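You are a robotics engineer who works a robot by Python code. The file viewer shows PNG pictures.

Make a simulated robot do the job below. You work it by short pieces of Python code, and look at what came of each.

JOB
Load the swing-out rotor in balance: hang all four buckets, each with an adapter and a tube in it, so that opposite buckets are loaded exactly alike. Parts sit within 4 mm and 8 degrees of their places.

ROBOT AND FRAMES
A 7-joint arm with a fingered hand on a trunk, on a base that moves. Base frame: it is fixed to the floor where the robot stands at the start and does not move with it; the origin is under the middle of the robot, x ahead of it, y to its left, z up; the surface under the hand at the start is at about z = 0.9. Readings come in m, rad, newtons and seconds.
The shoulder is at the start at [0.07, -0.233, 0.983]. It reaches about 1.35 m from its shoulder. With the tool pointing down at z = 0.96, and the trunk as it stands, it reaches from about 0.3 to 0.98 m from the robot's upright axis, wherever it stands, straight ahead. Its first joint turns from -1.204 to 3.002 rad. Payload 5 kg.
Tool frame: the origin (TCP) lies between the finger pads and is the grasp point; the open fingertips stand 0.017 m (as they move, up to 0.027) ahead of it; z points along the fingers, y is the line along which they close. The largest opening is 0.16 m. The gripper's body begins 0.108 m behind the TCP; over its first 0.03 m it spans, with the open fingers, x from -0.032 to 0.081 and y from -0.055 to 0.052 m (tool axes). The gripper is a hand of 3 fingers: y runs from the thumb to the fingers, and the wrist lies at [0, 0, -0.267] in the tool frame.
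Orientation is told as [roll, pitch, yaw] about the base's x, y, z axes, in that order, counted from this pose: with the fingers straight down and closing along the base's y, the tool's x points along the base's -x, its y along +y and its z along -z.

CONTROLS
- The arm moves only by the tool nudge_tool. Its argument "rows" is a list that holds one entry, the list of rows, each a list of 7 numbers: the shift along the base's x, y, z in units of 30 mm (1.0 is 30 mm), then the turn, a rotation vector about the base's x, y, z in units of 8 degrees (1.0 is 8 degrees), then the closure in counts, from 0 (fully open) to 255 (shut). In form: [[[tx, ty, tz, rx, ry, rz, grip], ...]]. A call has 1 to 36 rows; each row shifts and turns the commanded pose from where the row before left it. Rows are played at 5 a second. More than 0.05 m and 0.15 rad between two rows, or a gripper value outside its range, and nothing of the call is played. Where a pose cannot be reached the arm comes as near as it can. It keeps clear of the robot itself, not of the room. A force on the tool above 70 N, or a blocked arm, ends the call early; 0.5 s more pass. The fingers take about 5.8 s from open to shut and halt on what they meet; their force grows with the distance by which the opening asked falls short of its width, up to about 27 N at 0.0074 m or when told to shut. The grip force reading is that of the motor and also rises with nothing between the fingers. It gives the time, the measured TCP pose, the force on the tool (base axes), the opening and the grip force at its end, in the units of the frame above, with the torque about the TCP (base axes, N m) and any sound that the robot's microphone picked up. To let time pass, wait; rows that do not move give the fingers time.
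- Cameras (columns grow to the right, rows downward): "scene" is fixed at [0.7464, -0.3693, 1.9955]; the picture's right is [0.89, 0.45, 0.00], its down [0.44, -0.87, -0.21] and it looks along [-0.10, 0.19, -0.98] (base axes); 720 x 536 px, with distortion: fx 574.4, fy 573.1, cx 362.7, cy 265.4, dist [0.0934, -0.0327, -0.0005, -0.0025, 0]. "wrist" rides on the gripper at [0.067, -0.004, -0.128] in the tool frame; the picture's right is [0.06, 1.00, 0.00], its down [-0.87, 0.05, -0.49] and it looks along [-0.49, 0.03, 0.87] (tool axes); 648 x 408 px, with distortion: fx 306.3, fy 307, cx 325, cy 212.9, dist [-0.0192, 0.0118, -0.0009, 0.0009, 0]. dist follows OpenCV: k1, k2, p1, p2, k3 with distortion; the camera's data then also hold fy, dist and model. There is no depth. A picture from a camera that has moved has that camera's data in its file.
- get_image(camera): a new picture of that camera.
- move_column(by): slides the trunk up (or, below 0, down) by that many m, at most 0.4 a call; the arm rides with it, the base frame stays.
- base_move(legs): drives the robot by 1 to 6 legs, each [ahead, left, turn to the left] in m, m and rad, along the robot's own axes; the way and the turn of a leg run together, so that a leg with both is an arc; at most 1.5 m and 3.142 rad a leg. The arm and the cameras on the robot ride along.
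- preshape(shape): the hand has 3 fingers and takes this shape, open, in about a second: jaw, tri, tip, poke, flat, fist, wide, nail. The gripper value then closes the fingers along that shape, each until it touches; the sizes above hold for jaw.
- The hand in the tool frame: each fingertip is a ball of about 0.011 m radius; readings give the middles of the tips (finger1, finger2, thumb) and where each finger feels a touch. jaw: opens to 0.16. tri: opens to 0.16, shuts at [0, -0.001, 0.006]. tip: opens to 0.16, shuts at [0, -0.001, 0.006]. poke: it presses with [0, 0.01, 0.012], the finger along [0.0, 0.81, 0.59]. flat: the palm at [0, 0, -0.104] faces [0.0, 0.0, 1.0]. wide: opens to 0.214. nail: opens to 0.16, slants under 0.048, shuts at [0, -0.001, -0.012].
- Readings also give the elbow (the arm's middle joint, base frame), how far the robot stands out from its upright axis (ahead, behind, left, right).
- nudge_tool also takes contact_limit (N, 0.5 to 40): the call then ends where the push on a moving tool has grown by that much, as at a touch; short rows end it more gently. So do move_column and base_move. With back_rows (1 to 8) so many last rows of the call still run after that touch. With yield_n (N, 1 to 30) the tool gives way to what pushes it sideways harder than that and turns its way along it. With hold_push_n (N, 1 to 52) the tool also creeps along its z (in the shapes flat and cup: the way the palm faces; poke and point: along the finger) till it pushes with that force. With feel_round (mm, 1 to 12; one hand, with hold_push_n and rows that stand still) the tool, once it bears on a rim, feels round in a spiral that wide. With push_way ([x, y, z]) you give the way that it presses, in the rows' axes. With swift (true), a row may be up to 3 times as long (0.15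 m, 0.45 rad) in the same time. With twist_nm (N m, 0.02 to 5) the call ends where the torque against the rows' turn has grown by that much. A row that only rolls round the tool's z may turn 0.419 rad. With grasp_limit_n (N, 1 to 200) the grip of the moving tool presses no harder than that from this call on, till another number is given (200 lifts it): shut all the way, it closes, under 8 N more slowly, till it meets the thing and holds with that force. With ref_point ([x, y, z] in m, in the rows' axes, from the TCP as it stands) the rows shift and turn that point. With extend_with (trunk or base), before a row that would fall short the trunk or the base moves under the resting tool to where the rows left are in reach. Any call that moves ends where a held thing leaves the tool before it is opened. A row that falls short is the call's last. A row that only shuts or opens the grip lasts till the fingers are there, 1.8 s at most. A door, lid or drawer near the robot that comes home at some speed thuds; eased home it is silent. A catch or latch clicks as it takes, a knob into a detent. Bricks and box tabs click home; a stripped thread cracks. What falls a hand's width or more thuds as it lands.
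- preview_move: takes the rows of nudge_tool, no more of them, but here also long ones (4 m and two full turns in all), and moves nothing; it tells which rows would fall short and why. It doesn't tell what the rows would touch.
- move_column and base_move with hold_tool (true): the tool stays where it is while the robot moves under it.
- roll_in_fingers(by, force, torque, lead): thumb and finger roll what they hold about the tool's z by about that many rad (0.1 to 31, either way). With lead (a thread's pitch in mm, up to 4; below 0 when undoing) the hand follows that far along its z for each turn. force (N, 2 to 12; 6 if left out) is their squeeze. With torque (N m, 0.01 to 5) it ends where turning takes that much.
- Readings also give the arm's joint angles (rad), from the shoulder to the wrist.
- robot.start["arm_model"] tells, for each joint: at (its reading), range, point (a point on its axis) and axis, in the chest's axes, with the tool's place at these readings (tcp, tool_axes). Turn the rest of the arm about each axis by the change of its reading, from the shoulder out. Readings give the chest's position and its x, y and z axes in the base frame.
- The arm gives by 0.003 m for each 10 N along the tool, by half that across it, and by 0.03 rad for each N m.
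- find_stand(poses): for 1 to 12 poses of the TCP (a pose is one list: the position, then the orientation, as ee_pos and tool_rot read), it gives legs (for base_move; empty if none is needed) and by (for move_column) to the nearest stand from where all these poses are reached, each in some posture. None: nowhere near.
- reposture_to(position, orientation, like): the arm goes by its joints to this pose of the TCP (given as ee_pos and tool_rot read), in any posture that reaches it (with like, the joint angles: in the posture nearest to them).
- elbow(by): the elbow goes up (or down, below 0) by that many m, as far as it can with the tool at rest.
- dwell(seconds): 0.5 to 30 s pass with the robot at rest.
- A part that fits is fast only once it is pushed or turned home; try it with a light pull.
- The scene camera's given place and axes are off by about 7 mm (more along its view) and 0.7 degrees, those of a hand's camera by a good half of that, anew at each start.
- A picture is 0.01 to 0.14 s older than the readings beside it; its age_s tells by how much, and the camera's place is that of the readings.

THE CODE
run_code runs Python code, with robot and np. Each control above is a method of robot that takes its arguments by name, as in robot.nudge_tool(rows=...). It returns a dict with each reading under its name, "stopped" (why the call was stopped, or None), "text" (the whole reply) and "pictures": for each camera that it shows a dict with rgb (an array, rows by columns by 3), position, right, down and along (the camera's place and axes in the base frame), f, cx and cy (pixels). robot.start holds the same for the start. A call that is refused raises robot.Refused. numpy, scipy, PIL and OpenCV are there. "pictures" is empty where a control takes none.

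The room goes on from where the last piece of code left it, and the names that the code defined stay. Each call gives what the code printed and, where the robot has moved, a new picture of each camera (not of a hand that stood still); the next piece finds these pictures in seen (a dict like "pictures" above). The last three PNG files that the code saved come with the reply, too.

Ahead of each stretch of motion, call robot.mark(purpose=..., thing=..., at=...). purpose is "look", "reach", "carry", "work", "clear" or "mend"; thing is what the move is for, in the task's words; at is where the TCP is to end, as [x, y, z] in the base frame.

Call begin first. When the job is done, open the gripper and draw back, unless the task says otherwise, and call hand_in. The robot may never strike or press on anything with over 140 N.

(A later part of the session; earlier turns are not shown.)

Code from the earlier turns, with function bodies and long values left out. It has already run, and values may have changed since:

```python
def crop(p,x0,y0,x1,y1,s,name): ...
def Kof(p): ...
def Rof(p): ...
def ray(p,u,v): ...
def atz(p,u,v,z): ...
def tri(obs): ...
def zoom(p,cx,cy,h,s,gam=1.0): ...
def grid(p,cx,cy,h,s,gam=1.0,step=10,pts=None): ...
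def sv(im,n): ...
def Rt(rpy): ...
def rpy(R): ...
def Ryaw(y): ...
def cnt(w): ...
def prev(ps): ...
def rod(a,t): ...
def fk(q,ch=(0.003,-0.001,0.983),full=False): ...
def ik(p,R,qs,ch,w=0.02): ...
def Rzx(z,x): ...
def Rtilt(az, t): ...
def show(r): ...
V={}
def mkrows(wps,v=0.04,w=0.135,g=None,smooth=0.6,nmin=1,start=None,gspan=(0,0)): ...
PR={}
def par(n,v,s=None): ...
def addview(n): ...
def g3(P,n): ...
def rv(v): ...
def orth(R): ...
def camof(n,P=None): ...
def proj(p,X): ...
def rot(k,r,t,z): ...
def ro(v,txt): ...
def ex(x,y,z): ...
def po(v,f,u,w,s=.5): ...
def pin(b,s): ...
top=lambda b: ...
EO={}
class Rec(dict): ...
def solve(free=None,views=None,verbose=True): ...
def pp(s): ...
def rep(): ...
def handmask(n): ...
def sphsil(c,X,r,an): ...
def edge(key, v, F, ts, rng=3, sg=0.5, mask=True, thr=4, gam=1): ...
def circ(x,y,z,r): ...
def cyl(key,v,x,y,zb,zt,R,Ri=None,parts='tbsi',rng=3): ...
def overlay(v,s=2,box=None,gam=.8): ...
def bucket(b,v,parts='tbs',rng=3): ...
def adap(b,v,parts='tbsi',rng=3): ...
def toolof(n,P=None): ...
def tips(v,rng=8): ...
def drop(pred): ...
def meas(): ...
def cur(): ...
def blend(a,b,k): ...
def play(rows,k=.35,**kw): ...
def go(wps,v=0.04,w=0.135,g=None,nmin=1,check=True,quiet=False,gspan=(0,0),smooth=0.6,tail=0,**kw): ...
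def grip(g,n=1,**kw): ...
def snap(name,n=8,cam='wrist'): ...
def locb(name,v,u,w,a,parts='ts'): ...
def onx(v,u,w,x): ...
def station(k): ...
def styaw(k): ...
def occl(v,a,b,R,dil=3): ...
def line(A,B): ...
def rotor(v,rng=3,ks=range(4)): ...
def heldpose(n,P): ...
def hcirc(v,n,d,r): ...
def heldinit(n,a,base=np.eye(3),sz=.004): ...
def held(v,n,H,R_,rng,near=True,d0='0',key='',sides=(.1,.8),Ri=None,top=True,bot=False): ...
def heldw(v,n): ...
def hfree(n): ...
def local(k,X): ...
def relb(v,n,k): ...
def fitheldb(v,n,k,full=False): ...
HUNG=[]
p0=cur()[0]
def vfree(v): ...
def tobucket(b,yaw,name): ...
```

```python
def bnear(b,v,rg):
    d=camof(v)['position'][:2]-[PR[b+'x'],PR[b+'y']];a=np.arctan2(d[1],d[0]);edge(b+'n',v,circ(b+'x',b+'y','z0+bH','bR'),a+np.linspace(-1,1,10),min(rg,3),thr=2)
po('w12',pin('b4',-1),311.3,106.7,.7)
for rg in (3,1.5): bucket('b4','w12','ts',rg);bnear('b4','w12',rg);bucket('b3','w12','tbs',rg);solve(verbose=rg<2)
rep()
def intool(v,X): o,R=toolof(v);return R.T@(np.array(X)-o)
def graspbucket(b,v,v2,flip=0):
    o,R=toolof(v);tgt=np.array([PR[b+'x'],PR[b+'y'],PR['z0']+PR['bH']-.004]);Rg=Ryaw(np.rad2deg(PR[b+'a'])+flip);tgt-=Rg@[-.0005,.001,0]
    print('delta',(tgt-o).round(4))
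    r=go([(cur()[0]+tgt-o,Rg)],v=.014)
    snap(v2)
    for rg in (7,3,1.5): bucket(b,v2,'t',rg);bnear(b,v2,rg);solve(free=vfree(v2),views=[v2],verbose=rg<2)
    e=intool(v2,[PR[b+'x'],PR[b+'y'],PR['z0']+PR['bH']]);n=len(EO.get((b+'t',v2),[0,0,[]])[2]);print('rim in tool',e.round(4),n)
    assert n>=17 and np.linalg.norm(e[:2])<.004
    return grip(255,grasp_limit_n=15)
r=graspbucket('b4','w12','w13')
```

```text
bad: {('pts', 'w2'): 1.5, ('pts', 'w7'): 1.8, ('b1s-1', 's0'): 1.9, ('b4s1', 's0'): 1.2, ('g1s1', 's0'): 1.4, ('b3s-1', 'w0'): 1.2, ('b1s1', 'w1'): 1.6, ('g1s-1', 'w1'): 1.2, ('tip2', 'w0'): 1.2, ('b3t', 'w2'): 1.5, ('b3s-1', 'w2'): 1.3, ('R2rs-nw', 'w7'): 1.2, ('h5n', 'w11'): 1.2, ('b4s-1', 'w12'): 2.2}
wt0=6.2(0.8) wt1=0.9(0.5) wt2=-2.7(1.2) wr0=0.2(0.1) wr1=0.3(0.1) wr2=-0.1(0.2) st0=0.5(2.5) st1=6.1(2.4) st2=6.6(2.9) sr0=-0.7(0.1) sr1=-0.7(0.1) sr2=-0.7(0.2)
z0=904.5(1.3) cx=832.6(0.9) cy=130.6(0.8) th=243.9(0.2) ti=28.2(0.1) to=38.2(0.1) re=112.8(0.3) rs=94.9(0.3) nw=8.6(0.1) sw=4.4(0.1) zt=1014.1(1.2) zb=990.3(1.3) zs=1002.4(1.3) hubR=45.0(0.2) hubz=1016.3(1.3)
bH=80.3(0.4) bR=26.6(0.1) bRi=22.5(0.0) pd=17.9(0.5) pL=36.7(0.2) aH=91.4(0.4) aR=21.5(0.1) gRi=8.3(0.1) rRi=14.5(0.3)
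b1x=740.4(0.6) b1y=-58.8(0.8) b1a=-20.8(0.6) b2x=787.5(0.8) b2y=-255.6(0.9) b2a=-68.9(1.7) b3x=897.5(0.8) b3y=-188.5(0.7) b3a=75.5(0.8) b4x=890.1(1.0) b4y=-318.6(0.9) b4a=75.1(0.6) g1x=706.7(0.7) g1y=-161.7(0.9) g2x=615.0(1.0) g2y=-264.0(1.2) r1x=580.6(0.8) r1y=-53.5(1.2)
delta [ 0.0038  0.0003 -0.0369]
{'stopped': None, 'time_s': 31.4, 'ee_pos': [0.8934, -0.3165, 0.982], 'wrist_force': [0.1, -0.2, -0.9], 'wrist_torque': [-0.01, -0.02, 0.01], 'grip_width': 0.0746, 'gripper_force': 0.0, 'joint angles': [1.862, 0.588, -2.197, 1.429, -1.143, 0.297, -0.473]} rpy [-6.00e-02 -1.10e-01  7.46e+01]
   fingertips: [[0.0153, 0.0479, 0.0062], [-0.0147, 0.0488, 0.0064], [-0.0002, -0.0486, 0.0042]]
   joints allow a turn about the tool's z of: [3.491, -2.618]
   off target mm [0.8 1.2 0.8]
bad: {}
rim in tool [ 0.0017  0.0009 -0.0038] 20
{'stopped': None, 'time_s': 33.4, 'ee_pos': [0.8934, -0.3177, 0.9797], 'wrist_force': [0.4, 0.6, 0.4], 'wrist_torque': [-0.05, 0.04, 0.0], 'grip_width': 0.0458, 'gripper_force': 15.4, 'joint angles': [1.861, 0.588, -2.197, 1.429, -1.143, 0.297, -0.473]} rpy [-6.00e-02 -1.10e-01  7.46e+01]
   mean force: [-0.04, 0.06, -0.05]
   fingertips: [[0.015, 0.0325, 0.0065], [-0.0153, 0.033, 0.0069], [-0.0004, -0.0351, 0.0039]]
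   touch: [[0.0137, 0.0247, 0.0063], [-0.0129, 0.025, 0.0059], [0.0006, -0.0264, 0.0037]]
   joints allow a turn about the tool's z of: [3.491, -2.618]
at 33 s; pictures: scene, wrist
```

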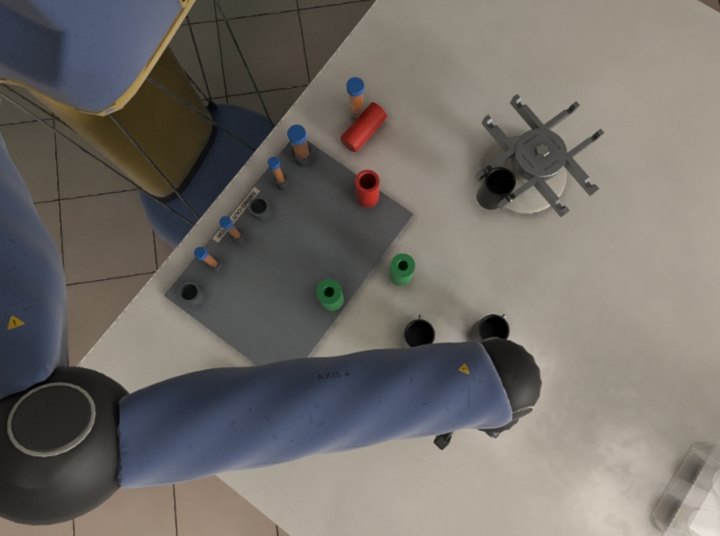

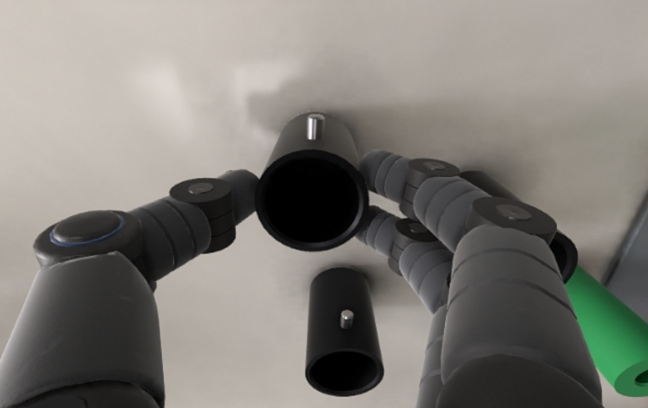

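```python
def carryb(k,name,v,n,zc=1.108):
    A=station(k);p0=cur()[0];RA=Ryaw(styaw(k));A=A-RA@[0,.001,0];d=A-p0;d[2]=0;d/=np.linalg.norm(d)
    robot.mark(purpose='carry',thing=name,at=[float(A[0]),float(A[1]),1.022])
    go([((p0[0],p0[1],1.06),None),((*(p0+d*.05)[:2],zc-.005),blend(cur(),(A,RA),.12)[1]),((*(A-d*.02)[:2],zc+.002),RA),((A[0],A[1],1.102),RA)],v=.035,w=.145)
    snap(v);return fitheldb(v,n,k,True)
a,Q=carryb(1,'second bucket','w14','h6');sv(overlay('w14'),'a.png')
```

```text
{'stopped': None, 'time_s': 37.1, 'ee_pos': [0.9186, 0.0865, 1.0999], 'wrist_force': [0.0, 1.0, -1.3], 'wrist_torque': [0.01, 0.01, -0.02], 'grip_width': 0.0453, 'gripper_force': 14.9, 'joint angles': [1.899, 0.03, -2.051, 1.15, -1.264, 0.48, 0.003]} rpy [-0.11 -0.34 64.  ]
   fingertips: [[0.015, 0.0325, 0.0065], [-0.0153, 0.033, 0.0069], [0.0004, -0.0342, 0.0048]]
   touch: [[0.0134, 0.0255, 0.0061], [-0.0134, 0.0252, 0.0058], [0.0, -0.0254, 0.0047]]
   joints allow a turn about the tool's z of: [2.967, -3.316]
   off target mm [-0.  -1.8 -2.1]
bad: {('h6s-1', 'w14'): 1.1}
bad: {('h6s-1', 'w14'): 1.1}
h6x=1.2(0.4) h6y=0.3(0.5) h6z=-4.3(1.1) h6u=3.0(3.1) h6v=-16.5(2.7)
viewcorr [-0.1 -0.3  0.3] [-0.7 -0.2 -1.2]
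rad,lat,z mm: pin [-0.2 -2.7 84.3] foot [ 0.  -1.2 21.9]
at 37 s; pictures: scene, wrist, a.png
```

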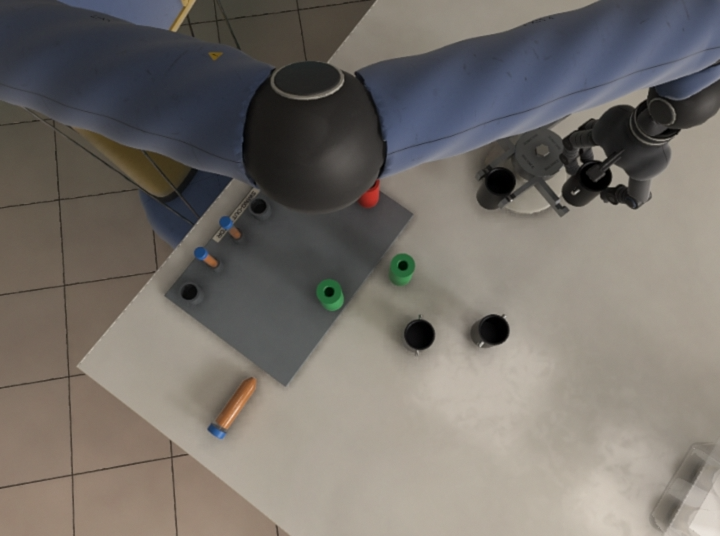

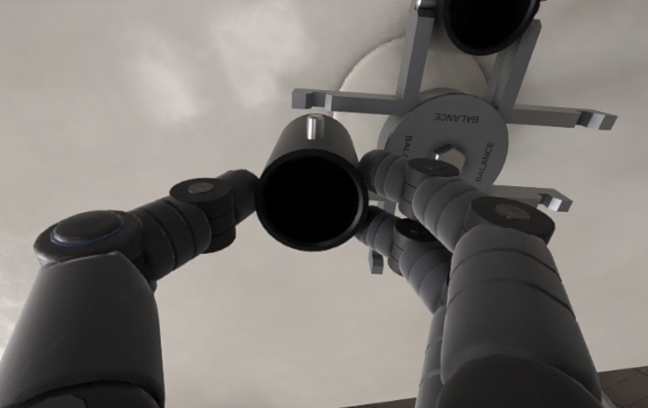

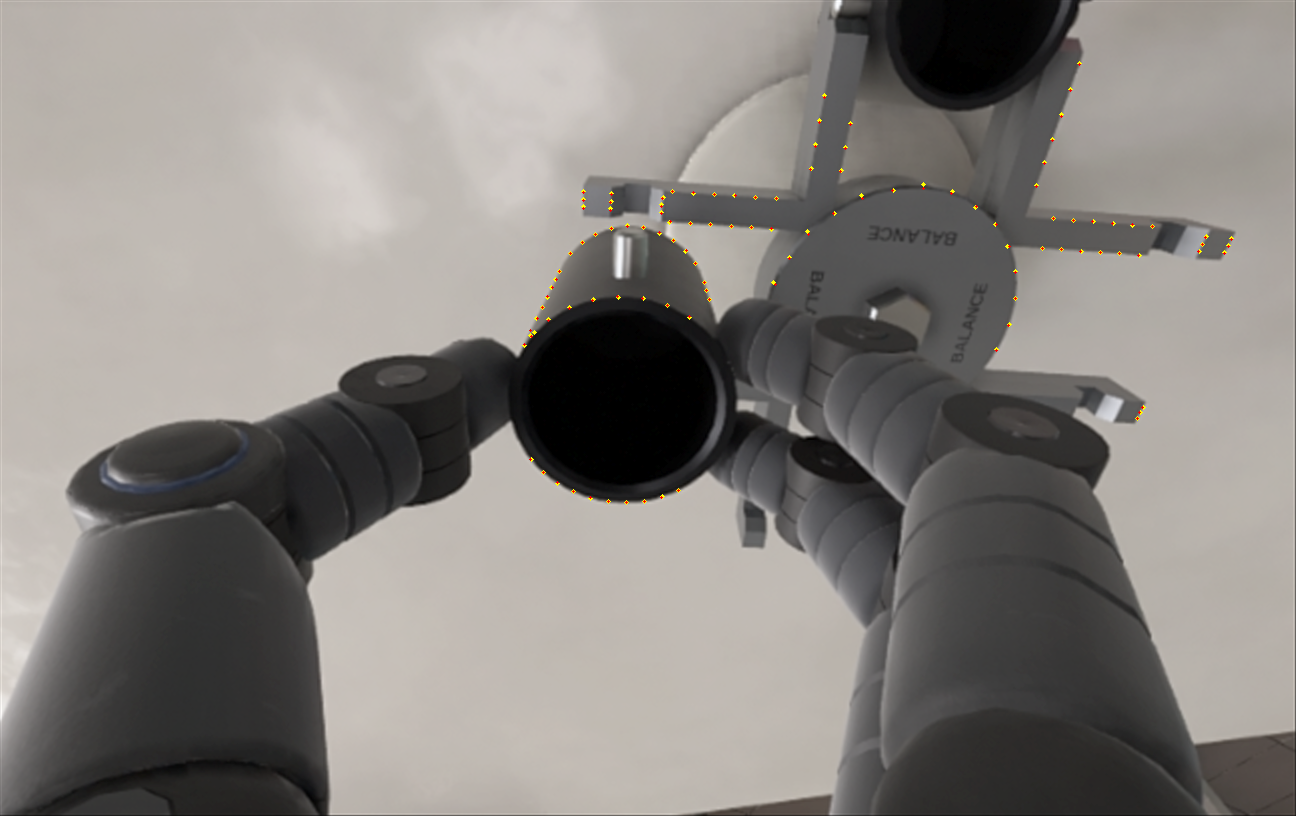

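```python
def aim(v,n,top,frac=1.,d=0.):
    # commanded pose that puts the point d down the held axis at 'top', axis vertical
    o,R=toolof(v);a,Q=heldw(v,n);a=a+Q[:,2]*d;w=np.cross(Q[:,2],[0,0,-1.]);s=np.linalg.norm(w);dR=rv(w/max(s,1e-9)*np.arctan2(s,-Q[2,2])*frac)
    pe,Re=V[v]['est'];return pe+(np.array(top)+dR@(o-a)-o),dR@Re
def hang(k,v,n):
    A=station(k);pd=PR['pd']
    r=go([aim(v,n,A+[0,0,.078],1,pd),aim(v,n,A+[0,0,.0045],1,pd)],v=.005,contact_limit=4,tail=2)
    return r
r=hang(1,'w14','h6');snap('w15');fitheldb('w15','h7',1);sv(zoom(V['w15'],340,170,110,5,.7),'a.png')
```

```text
{'stopped': None, 'time_s': 41.3, 'ee_pos': [0.9194, 0.0903, 1.0228], 'wrist_force': [-0.1, 0.9, -2.2], 'wrist_torque': [0.02, 0.04, -0.03], 'grip_width': 0.0455, 'gripper_force': 15.0, 'joint angles': [1.817, -0.002, -2.094, 1.108, -1.218, 0.447, 0.005]} rpy [ 0.23  1.15 63.94]
   mean force: [-0.18, 0.33, -1.74]
   fingertips: [[0.015, 0.0325, 0.0065], [-0.0153, 0.033, 0.0069], [0.0004, -0.0342, 0.0048]]
   touch: [[0.0128, 0.0252, 0.0057], [-0.0134, 0.0257, 0.0058], [-0.0004, -0.0257, 0.0047]]
   joints allow a turn about the tool's z of: [3.142, -3.316]
   off target mm [-0.8  0.   1.4]
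bad: {}
bad: {}
h7x=1.0(0.3) h7y=0.5(0.1) h7z=-4.0(0.6) h7u=9.9(9.8) h7v=-23.7(12.2)
viewcorr [-0.9  0.  -0.2] [0.3 0.4 1.4]
rad,lat,z mm: pin [0.5 0.2 6.8] foot [  0.9   0.6 -55.6]
at 41 s; pictures: scene, wrist, a.png
```

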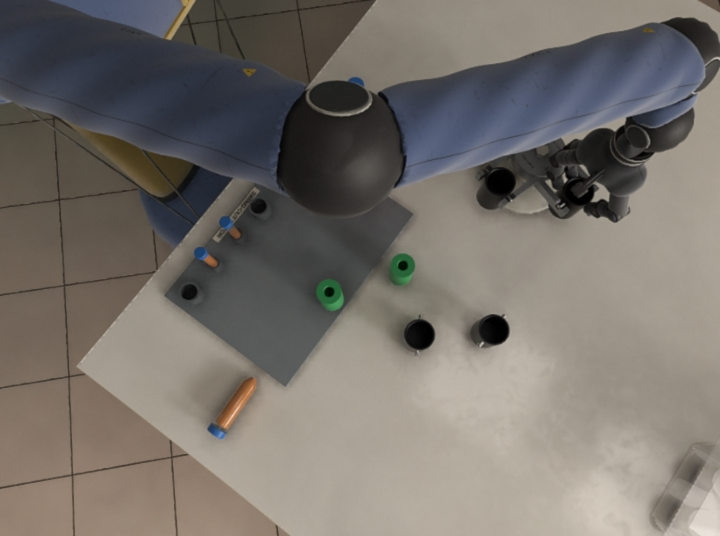

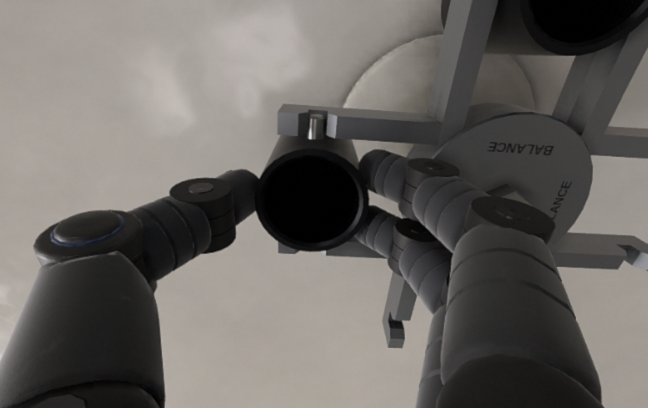

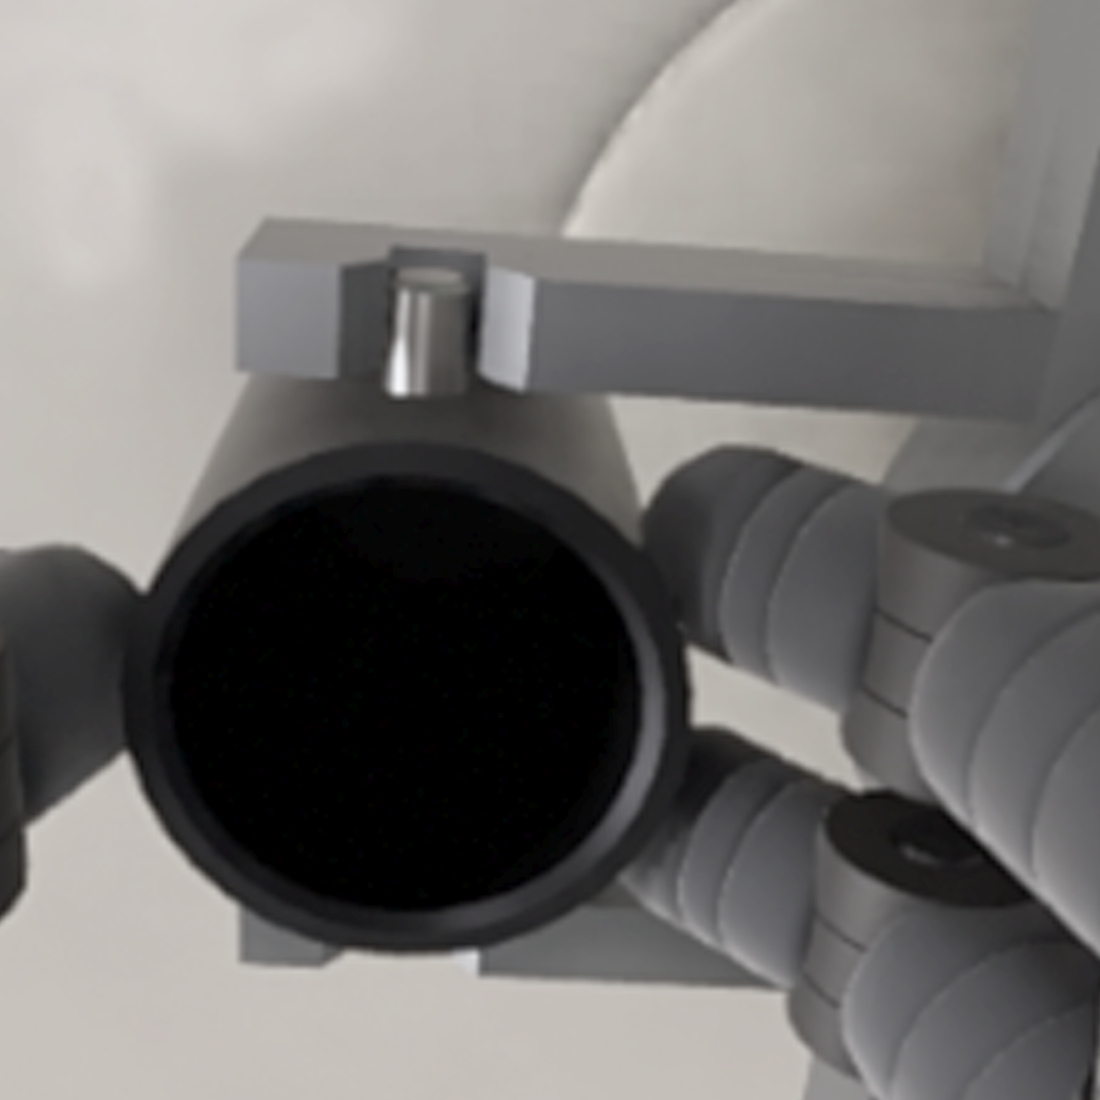

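```python
r=go([(cur()[0]+[0,0,-.005],None)],v=.0017,contact_limit=3.5,tail=2)
p0=cur()[0]
robot.mark(purpose='clear',thing='second bucket',at=[float(p0[0]),float(p0[1]),1.065])
r=grip(cnt(.056))
snap('w16');fitheldb('w16','h8',1);sv(zoom(V['w16'],340,170,110,5,.7),'a.png')
```

```text
{'stopped': "stopped in row 3: the force on the tool changed by as much as was asked; the commanded pose now lies on the row's line, as far along as the tool got", 'time_s': 42.4, 'ee_pos': [0.9193, 0.0895, 1.0219], 'wrist_force': [-0.5, -0.1, -0.5], 'wrist_torque': [0.0, 0.01, -0.06], 'grip_width': 0.0455, 'gripper_force': 14.7, 'joint angles': [1.815, 0.0, -2.094, 1.11, -1.218, 0.445, 0.005]} rpy [ 0.23  1.15 63.94]
   fingertips: [[0.0145, 0.0331, 0.0059], [-0.0153, 0.033, 0.0069], [0.0004, -0.0342, 0.0048]]
   touch: [[0.0135, 0.0252, 0.0054], [-0.0131, 0.0247, 0.0053], [-0.0006, -0.0265, 0.0044]]
   joints allow a turn about the tool's z of: [3.142, -3.316]
   stopped in row 3: the force on the tool changed by as much as was asked; the commanded pose now lies on the row's line, as far along as the tool got
   off target mm [-0.6 -0.8  5. ]
{'stopped': None, 'time_s': 43.7, 'ee_pos': [0.9196, 0.0896, 1.0218], 'wrist_force': [-0.5, 0.3, 0.4], 'wrist_torque': [0.0, 0.01, 0.02], 'grip_width': 0.0547, 'gripper_force': 0.1, 'joint angles': [1.815, -0.002, -2.094, 1.108, -1.218, 0.445, 0.003]} rpy [ 0.23  0.97 64.06]
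   mean force: [-0.33, -0.03, 0.06]
   fingertips: [[0.0149, 0.0389, 0.0071], [-0.0154, 0.0381, 0.0071], [-0.0002, -0.0396, 0.0053]]
   joints allow a turn about the tool's z of: [3.142, -3.316]
bad: {}
bad: {}
h8x=0.9(0.1) h8y=0.8(0.1) h8z=-4.4(0.2) h8u=6.2(4.4) h8v=-25.4(5.2)
viewcorr [0.4 0.7 0.5] [ 0.8  0.  -0.1]
rad,lat,z mm: pin [ 0.4 -0.   5.7] foot [  0.5   0.5 -56.7]
at 44 s; pictures: scene, wrist, a.png
```

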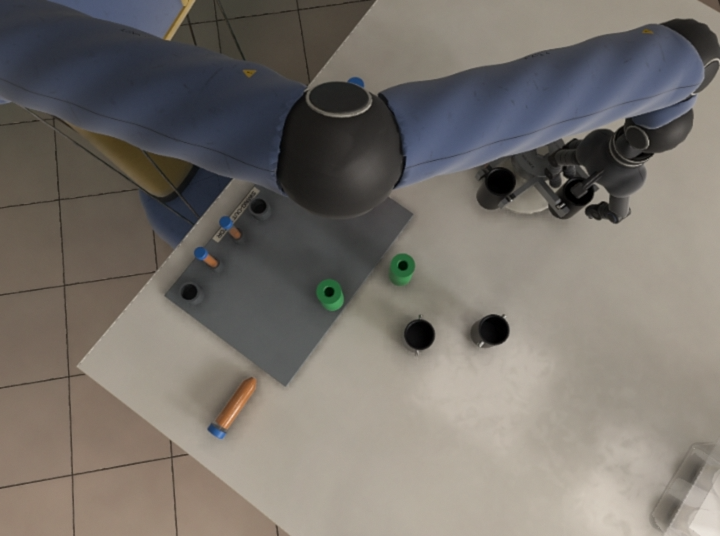

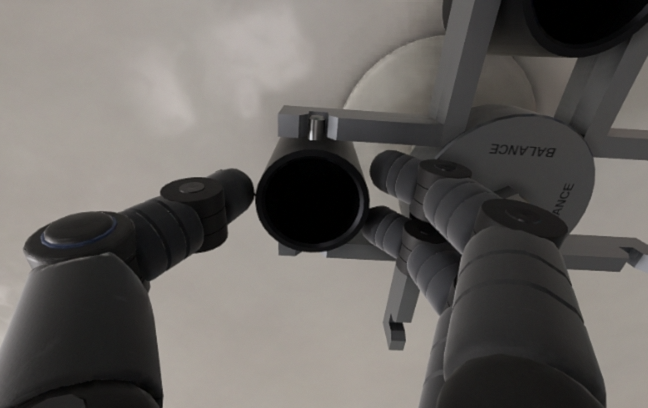

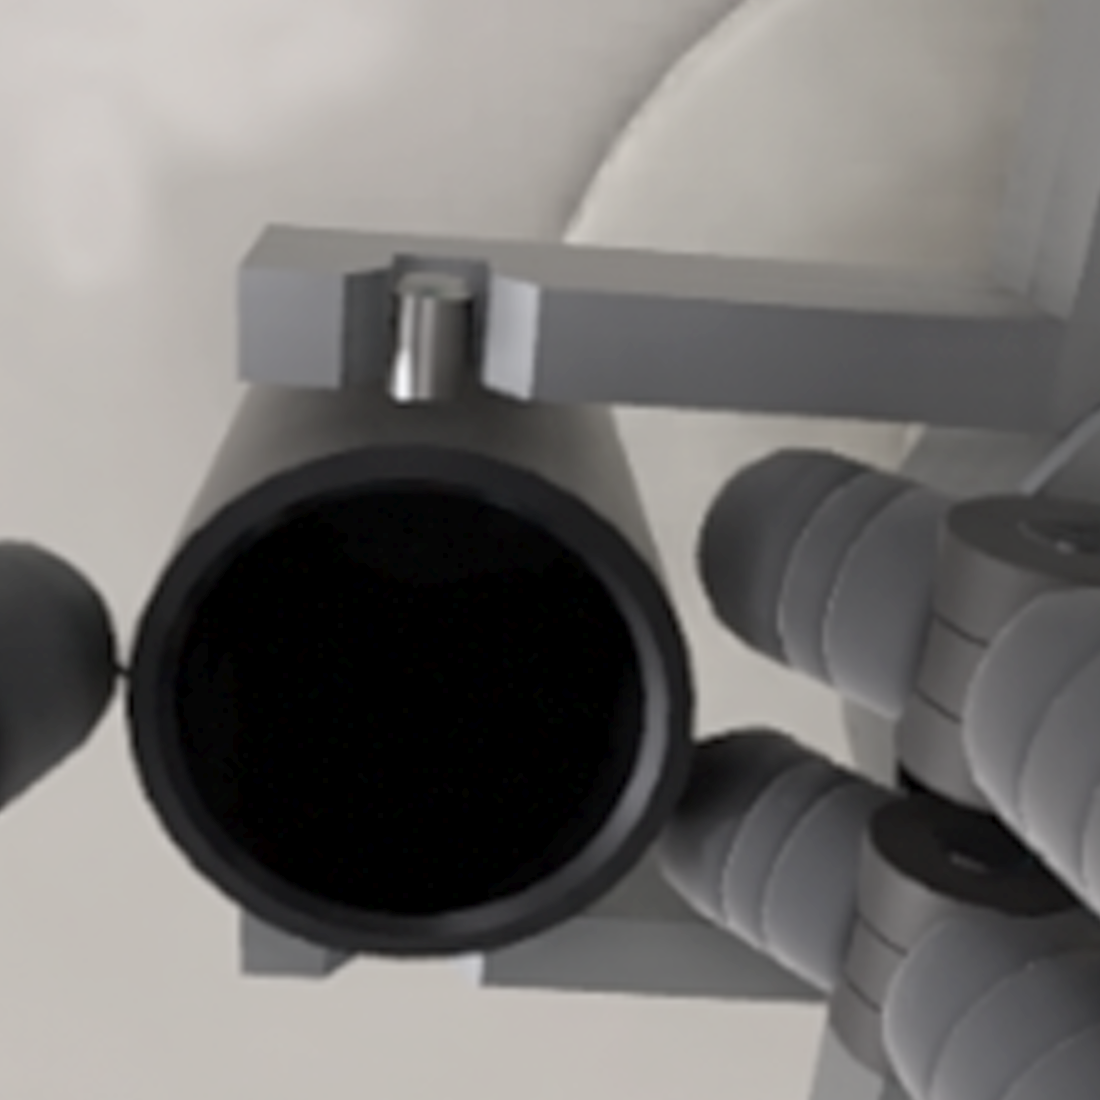

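```python
drop(lambda k:k[1] in('w15',));HUNG.append(1)
r=tobucket('b3',np.rad2deg(PR['b3a']),'third bucket')
def seeb(b,v):
    snap(v)
    for rg in (7,3,1.5): bucket(b,v,'t',rg);bnear(b,v,rg);solve(free=vfree(v),views=[v],verbose=rg<2)
    print(g3(PR,v+'_t'),g3(PR,v+'_r'))
    q=proj(camof(v),[pin(b,s)(PR) for s in(-1,1)]);print(q)
    sv(grid(V[v],310,150,65,7,.6,pts=q),'b.png')
seeb('b3','w17')
```

```text
{'stopped': None, 'time_s': 46.5, 'ee_pos': [0.8993, -0.1895, 1.0176], 'wrist_force': [-0.4, 0.0, -0.1], 'wrist_torque': [0.03, -0.01, 0.03], 'grip_width': 0.0741, 'gripper_force': 0.1, 'joint angles': [1.906, 0.422, -2.196, 1.442, -1.127, 0.353, -0.314]} rpy [-0.17  0.11 75.57]
   fingertips: [[0.0143, 0.0472, 0.007], [-0.0149, 0.0482, 0.007], [0.0, -0.0493, 0.005]]
   joints allow a turn about the tool's z of: [3.316, -2.793]
   off target mm [ 1.6 -0.9 -0.4]
bad: {}
[-0.00086359  0.00019468 -0.00135557] [-0.00055308  0.001025    0.00026012]
[[315.94022129 104.40596083]
 [310.37950993 216.54445195]]
at 47 s; pictures: scene, wrist, b.png
```

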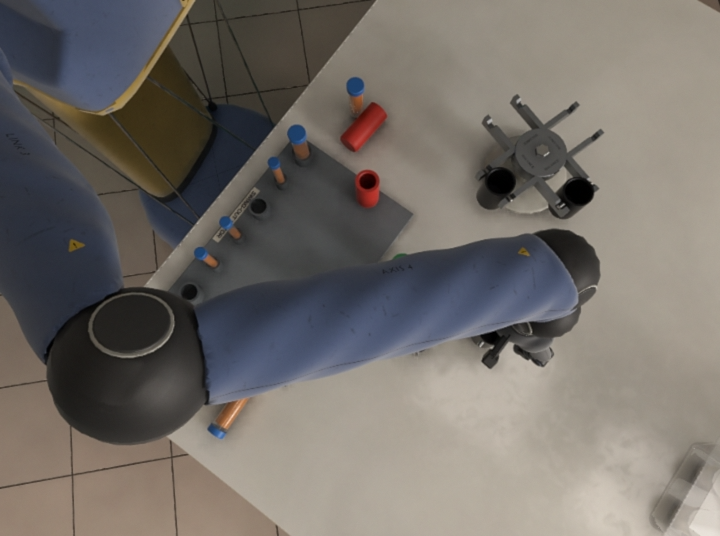

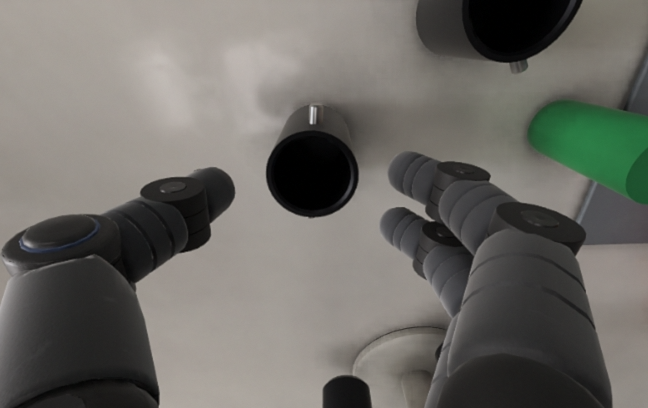

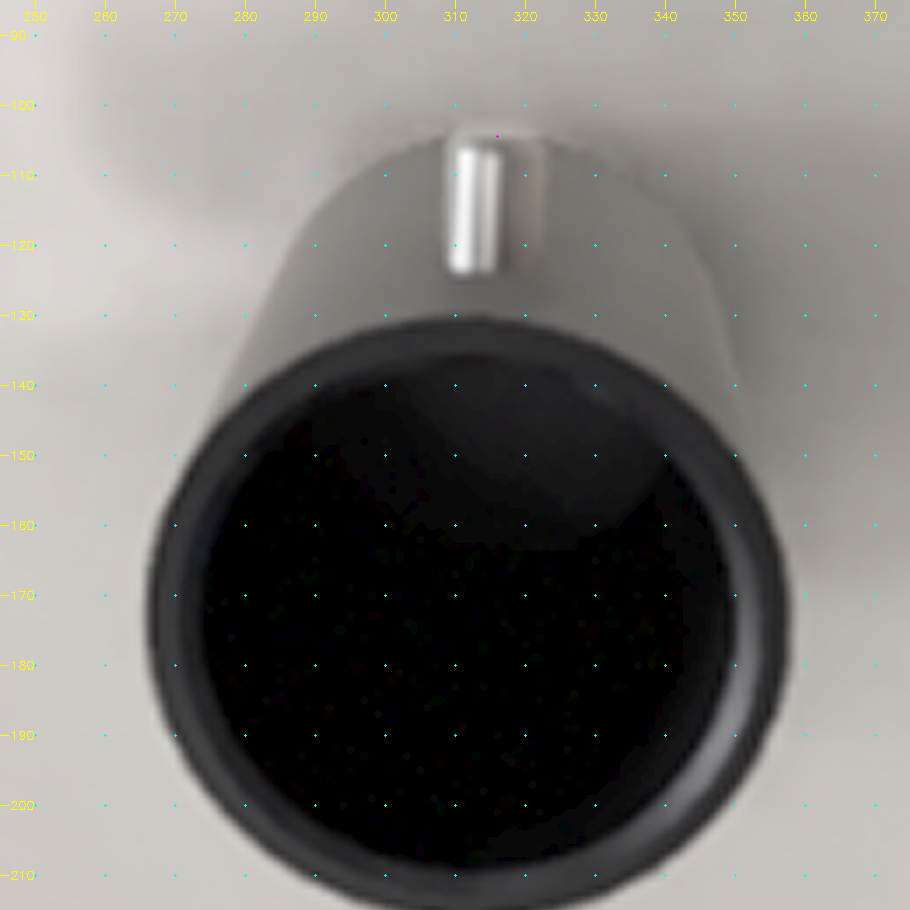

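```python
r=graspbucket('b3','w17','w18')
assert .043<r['grip_width']<.049
a,Q=carryb(2,'third bucket','w19','h9',1.126);sv(overlay('w19'),'a.png')
```

```text
delta [ 0.0016 -0.0005 -0.0369]
{'stopped': None, 'time_s': 47.8, 'ee_pos': [0.8997, -0.1888, 0.9798], 'wrist_force': [0.2, -0.8, -0.3], 'wrist_torque': [0.04, 0.01, 0.03], 'grip_width': 0.0741, 'gripper_force': 0.0, 'joint angles': [1.857, 0.417, -2.199, 1.422, -1.103, 0.323, -0.318]} rpy [ 0.    0.11 75.52]
   fingertips: [[0.0143, 0.0472, 0.007], [-0.0149, 0.0482, 0.007], [0.0, -0.0493, 0.005]]
   joints allow a turn about the tool's z of: [3.491, -2.793]
   off target mm [-0.2  0.6 -1.2]
bad: {}
rim in tool [ 0.0003  0.0011 -0.0043] 20
{'stopped': None, 'time_s': 50.1, 'ee_pos': [0.8993, -0.1891, 0.98], 'wrist_force': [-0.2, -0.3, -0.3], 'wrist_torque': [0.03, -0.01, 0.0], 'grip_width': 0.0443, 'gripper_force': 15.2, 'joint angles': [1.857, 0.419, -2.199, 1.424, -1.103, 0.323, -0.318]} rpy [ 0.    0.11 75.52]
   mean force: [0.06, -0.17, -0.13]
   fingertips: [[0.0154, 0.0315, 0.0063], [-0.0153, 0.0333, 0.006], [0.0, -0.0343, 0.0051]]
   touch: [[0.0115, 0.0256, 0.0068], [-0.0125, 0.0252, 0.0059], [-0.0007, -0.0259, 0.0051]]
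   joints allow a turn about the tool's z of: [3.491, -2.793]
{'stopped': None, 'time_s': 54.5, 'ee_pos': [0.8737, 0.2191, 1.1016], 'wrist_force': [0.3, -0.7, -2.1], 'wrist_torque': [-0.03, -0.01, -0.02], 'grip_width': 0.0443, 'gripper_force': 15.2, 'joint angles': [1.986, -0.183, -2.201, 1.133, -1.073, 0.651, -1.326]} rpy [-6.0000e-02  2.3000e-01  1.5367e+02]
   fingertips: [[0.0154, 0.0315, 0.0063], [-0.0153, 0.0333, 0.006], [0.0, -0.0343, 0.0051]]
   touch: [[0.0119, 0.0247, 0.0074], [-0.0127, 0.0246, 0.0061], [-0.0024, -0.026, 0.005]]
   joints allow a turn about the tool's z of: [4.538, -1.92]
   off target mm [-1.3  2.2 -0.4]
bad: {}
bad: {}
h9x=-0.5(0.4) h9y=0.9(0.4) h9z=-5.3(1.0) h9u=0.8(3.1) h9v=-6.7(2.7)
viewcorr [ 0.1 -1.3  1.4] [-1.4  0.2  0.9]
rad,lat,z mm: pin [-0.2  1.3 87.7] foot [-0.   1.5 25.3]
at 55 s; pictures: scene, wrist, a.png
```

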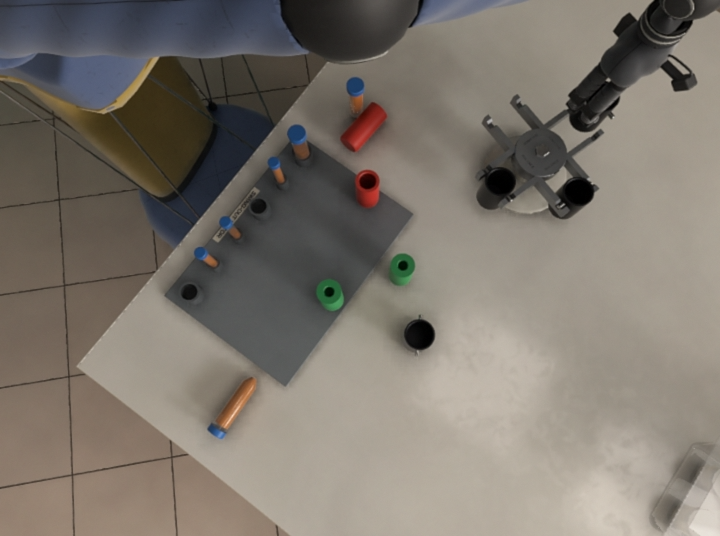

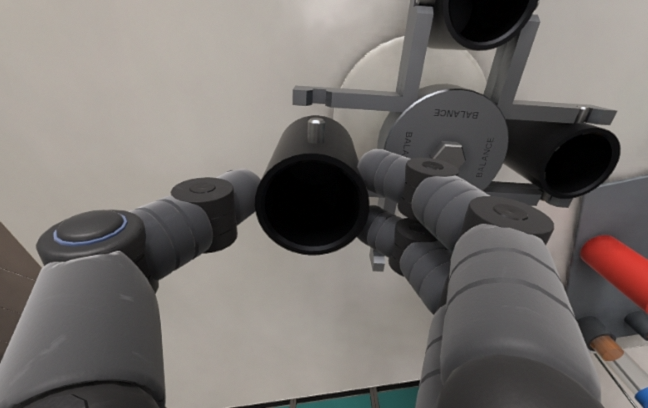

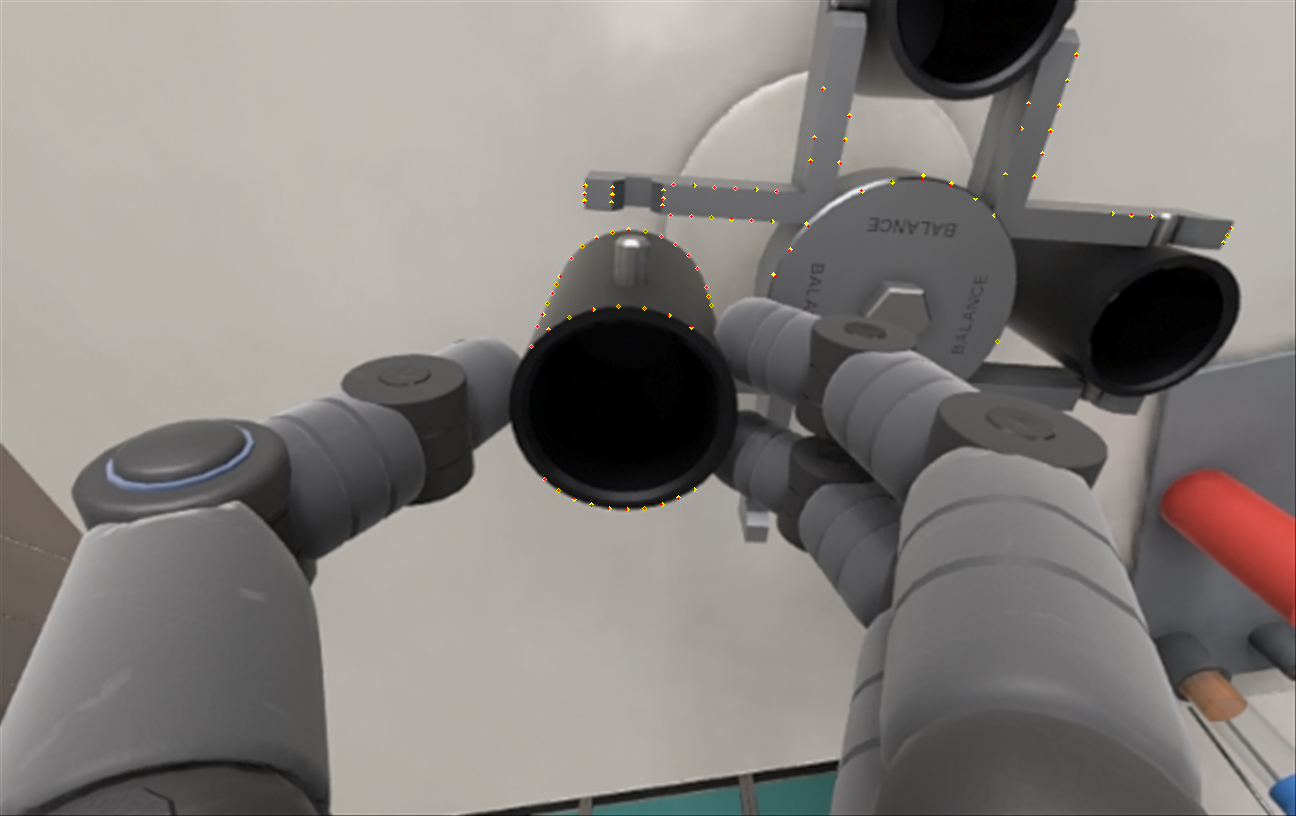

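```python
def hang(k,v,n,v2,n2,name):
    A=station(k);pd=PR['pd']
    r=go([aim(v,n,A+[0,0,.078],1,pd),aim(v,n,A+[0,0,.0025],1,pd)],v=.005,contact_limit=3.5,tail=2)
    snap(v2);a,Q=fitheldb(v2,n2,k);e=local(k,a+Q[:,2]*pd);sv(zoom(V[v2],340,170,110,5,.7),'a.png')
    assert e[2]<.0078 and abs(e[0])<.0015
    p0=cur()[0];robot.mark(purpose='clear',thing=name,at=[float(p0[0]),float(p0[1]),1.065])
    r=grip(cnt(.056));drop(lambda q:q[1]==v2)
    snap(v2);fitheldb(v2,n2,k);HUNG.append(k)
hang(2,'w19','h9','w20','h10','third bucket')
```

```text
{'stopped': "stopped in row 19: the force on the tool changed by as much as was asked; the commanded pose now lies on the row's line, as far along as the tool got", 'time_s': 58.9, 'ee_pos': [0.8761, 0.2169, 1.0211], 'wrist_force': [0.4, -0.4, -1.1], 'wrist_torque': [-0.01, 0.01, 0.0], 'grip_width': 0.0443, 'gripper_force': 15.0, 'joint angles': [1.869, -0.185, -2.187, 1.103, -1.082, 0.545, -1.347]} rpy [  0.23   0.46 153.55]
   fingertips: [[0.0154, 0.0315, 0.0063], [-0.0153, 0.0333, 0.006], [-0.0001, -0.0354, 0.0054]]
   touch: [[0.0116, 0.0248, 0.0067], [-0.0129, 0.0256, 0.0051], [-0.0016, -0.0268, 0.0049]]
   joints allow a turn about the tool's z of: [4.538, -1.92]
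   stopped in row 19: the force on the tool changed by as much as was asked; the commanded pose now lies on the row's line, as far along as the tool got
   off target mm [ 0.4 -0.5  4.4]
bad: {}
bad: {}
h10x=-0.4(0.3) h10y=0.9(0.1) h10z=-5.6(0.6) h10u=-2.4(8.4) h10v=-7.3(11.7)
viewcorr [-0.8 -0.   0.6] [-0.5  0.7  0.7]
rad,lat,z mm: pin [-0.7 -0.6  6.1] foot [ -1.1  -0.6 -56.3]
{'stopped': None, 'time_s': 60.2, 'ee_pos': [0.876, 0.2169, 1.0214], 'wrist_force': [1.1, 2.5, 1.5], 'wrist_torque': [-0.04, 0.01, -0.01], 'grip_width': 0.0544, 'gripper_force': 0.1, 'joint angles': [1.871, -0.185, -2.187, 1.105, -1.084, 0.545, -1.347]} rpy [  0.34   0.46 153.67]
   mean force: [0.28, 0.9, 0.06]
   fingertips: [[0.0148, 0.0368, 0.0072], [-0.0151, 0.0377, 0.006], [-0.0003, -0.0406, 0.005]]
   touch: [[0.0142, 0.053, 0.0038], [-0.014, 0.0516, 0.0031], -]
   joints allow a turn about the tool's z of: [4.538, -1.92]
bad: {}
bad: {}
h10x=-0.4(0.1) h10y=0.9(0.1) h10z=-5.1(0.3) h10u=4.8(4.7) h10v=-11.0(5.6)
viewcorr [-0.8 -0.   0.5] [-0.9  0.7  0.6]
rad,lat,z mm: pin [-0.6 -0.4  5.7] foot [ -0.6  -0.2 -56.7]
at 60 s; pictures: scene, wrist, a.png
```

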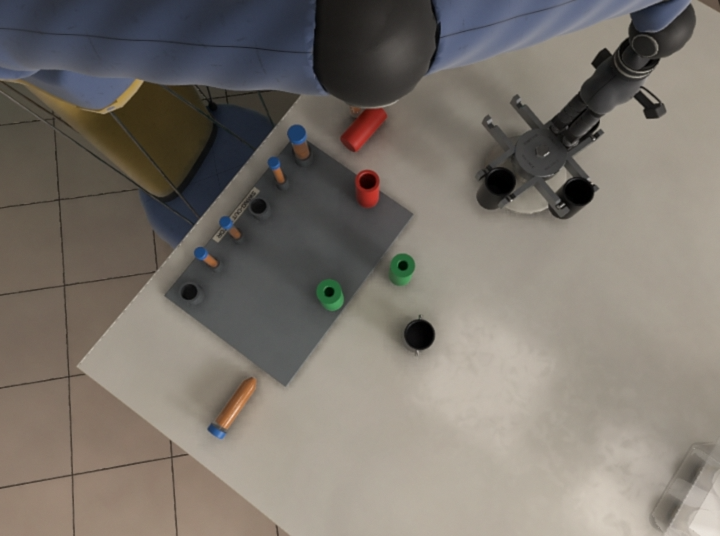

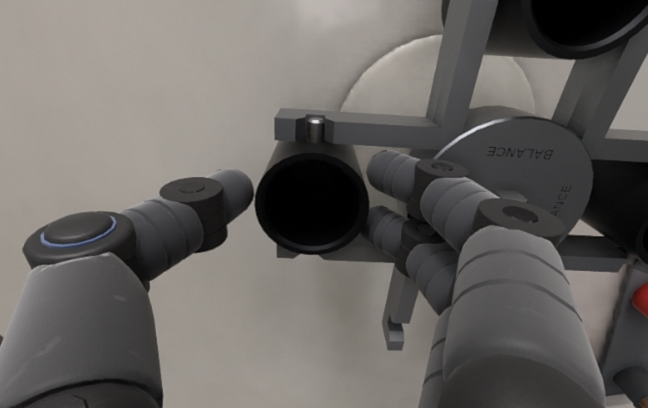

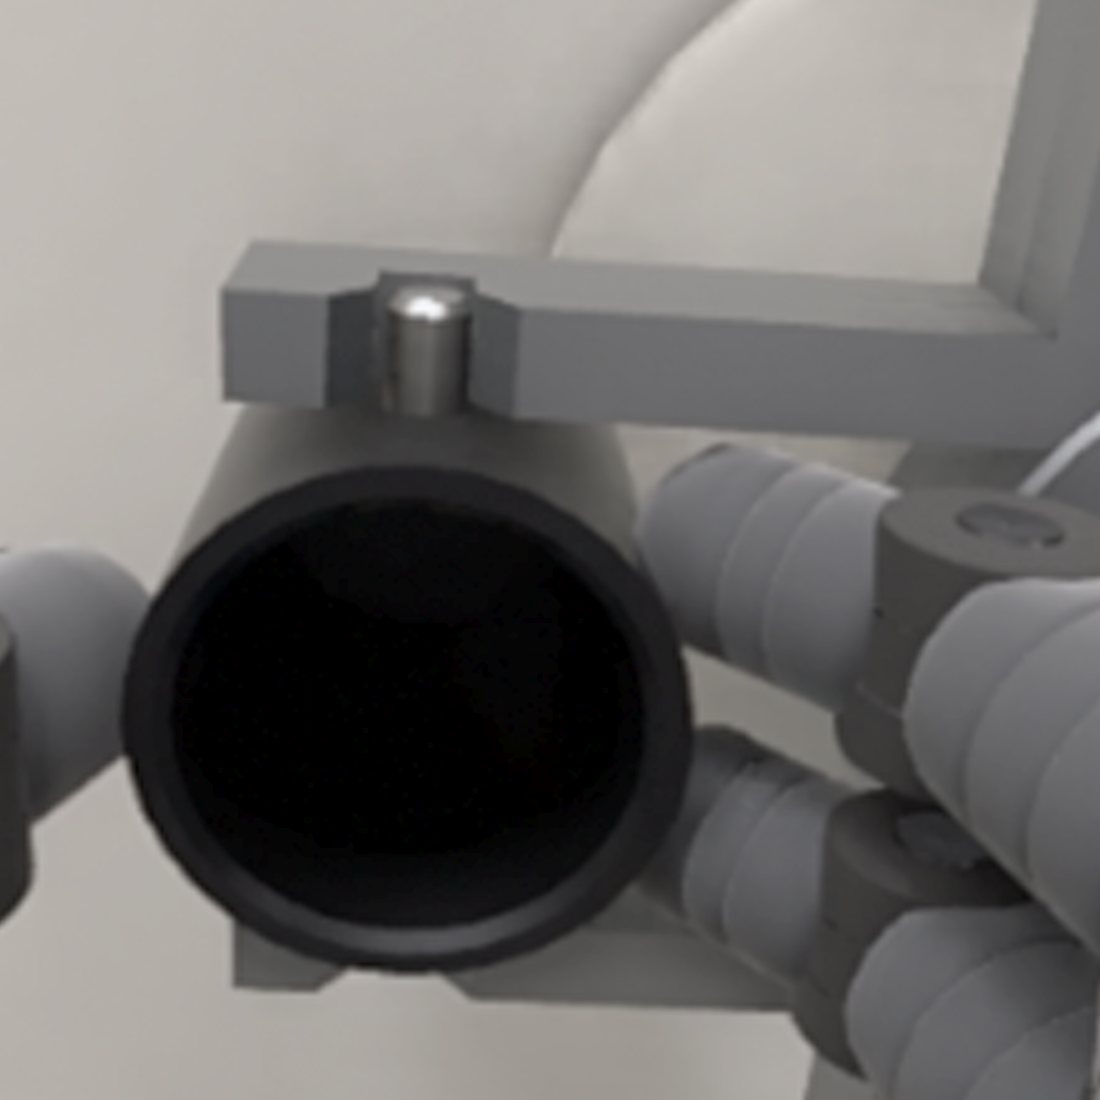

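```python
r=tobucket('b2',np.rad2deg(PR['b2a'])+180,'fourth bucket')
seeb('b2','w21')
```

```text
{'stopped': None, 'time_s': 64.8, 'ee_pos': [0.7877, -0.2544, 1.0195], 'wrist_force': [0.2, -0.8, 0.3], 'wrist_torque': [0.04, -0.01, 0.01], 'grip_width': 0.0745, 'gripper_force': 0.0, 'joint angles': [1.974, 0.641, -2.199, 1.77, -1.133, 0.237, -0.864]} rpy [ -0.29  -0.29 111.55]
   fingertips: [[0.015, 0.0474, 0.0053], [-0.0151, 0.0479, 0.0063], [-0.0002, -0.0486, 0.0047]]
   joints allow a turn about the tool's z of: [3.84, -2.269]
   off target mm [-0.1  1.2  1.5]
bad: {}
[-1.14835681e-03 -1.48770998e-05  5.83545149e-04] [0.00012368 0.00094143 0.0003216 ]
[[308.63225916 213.29221241]
 [314.54855415 100.85515425]]
at 65 s; pictures: scene, wrist, b.png
```

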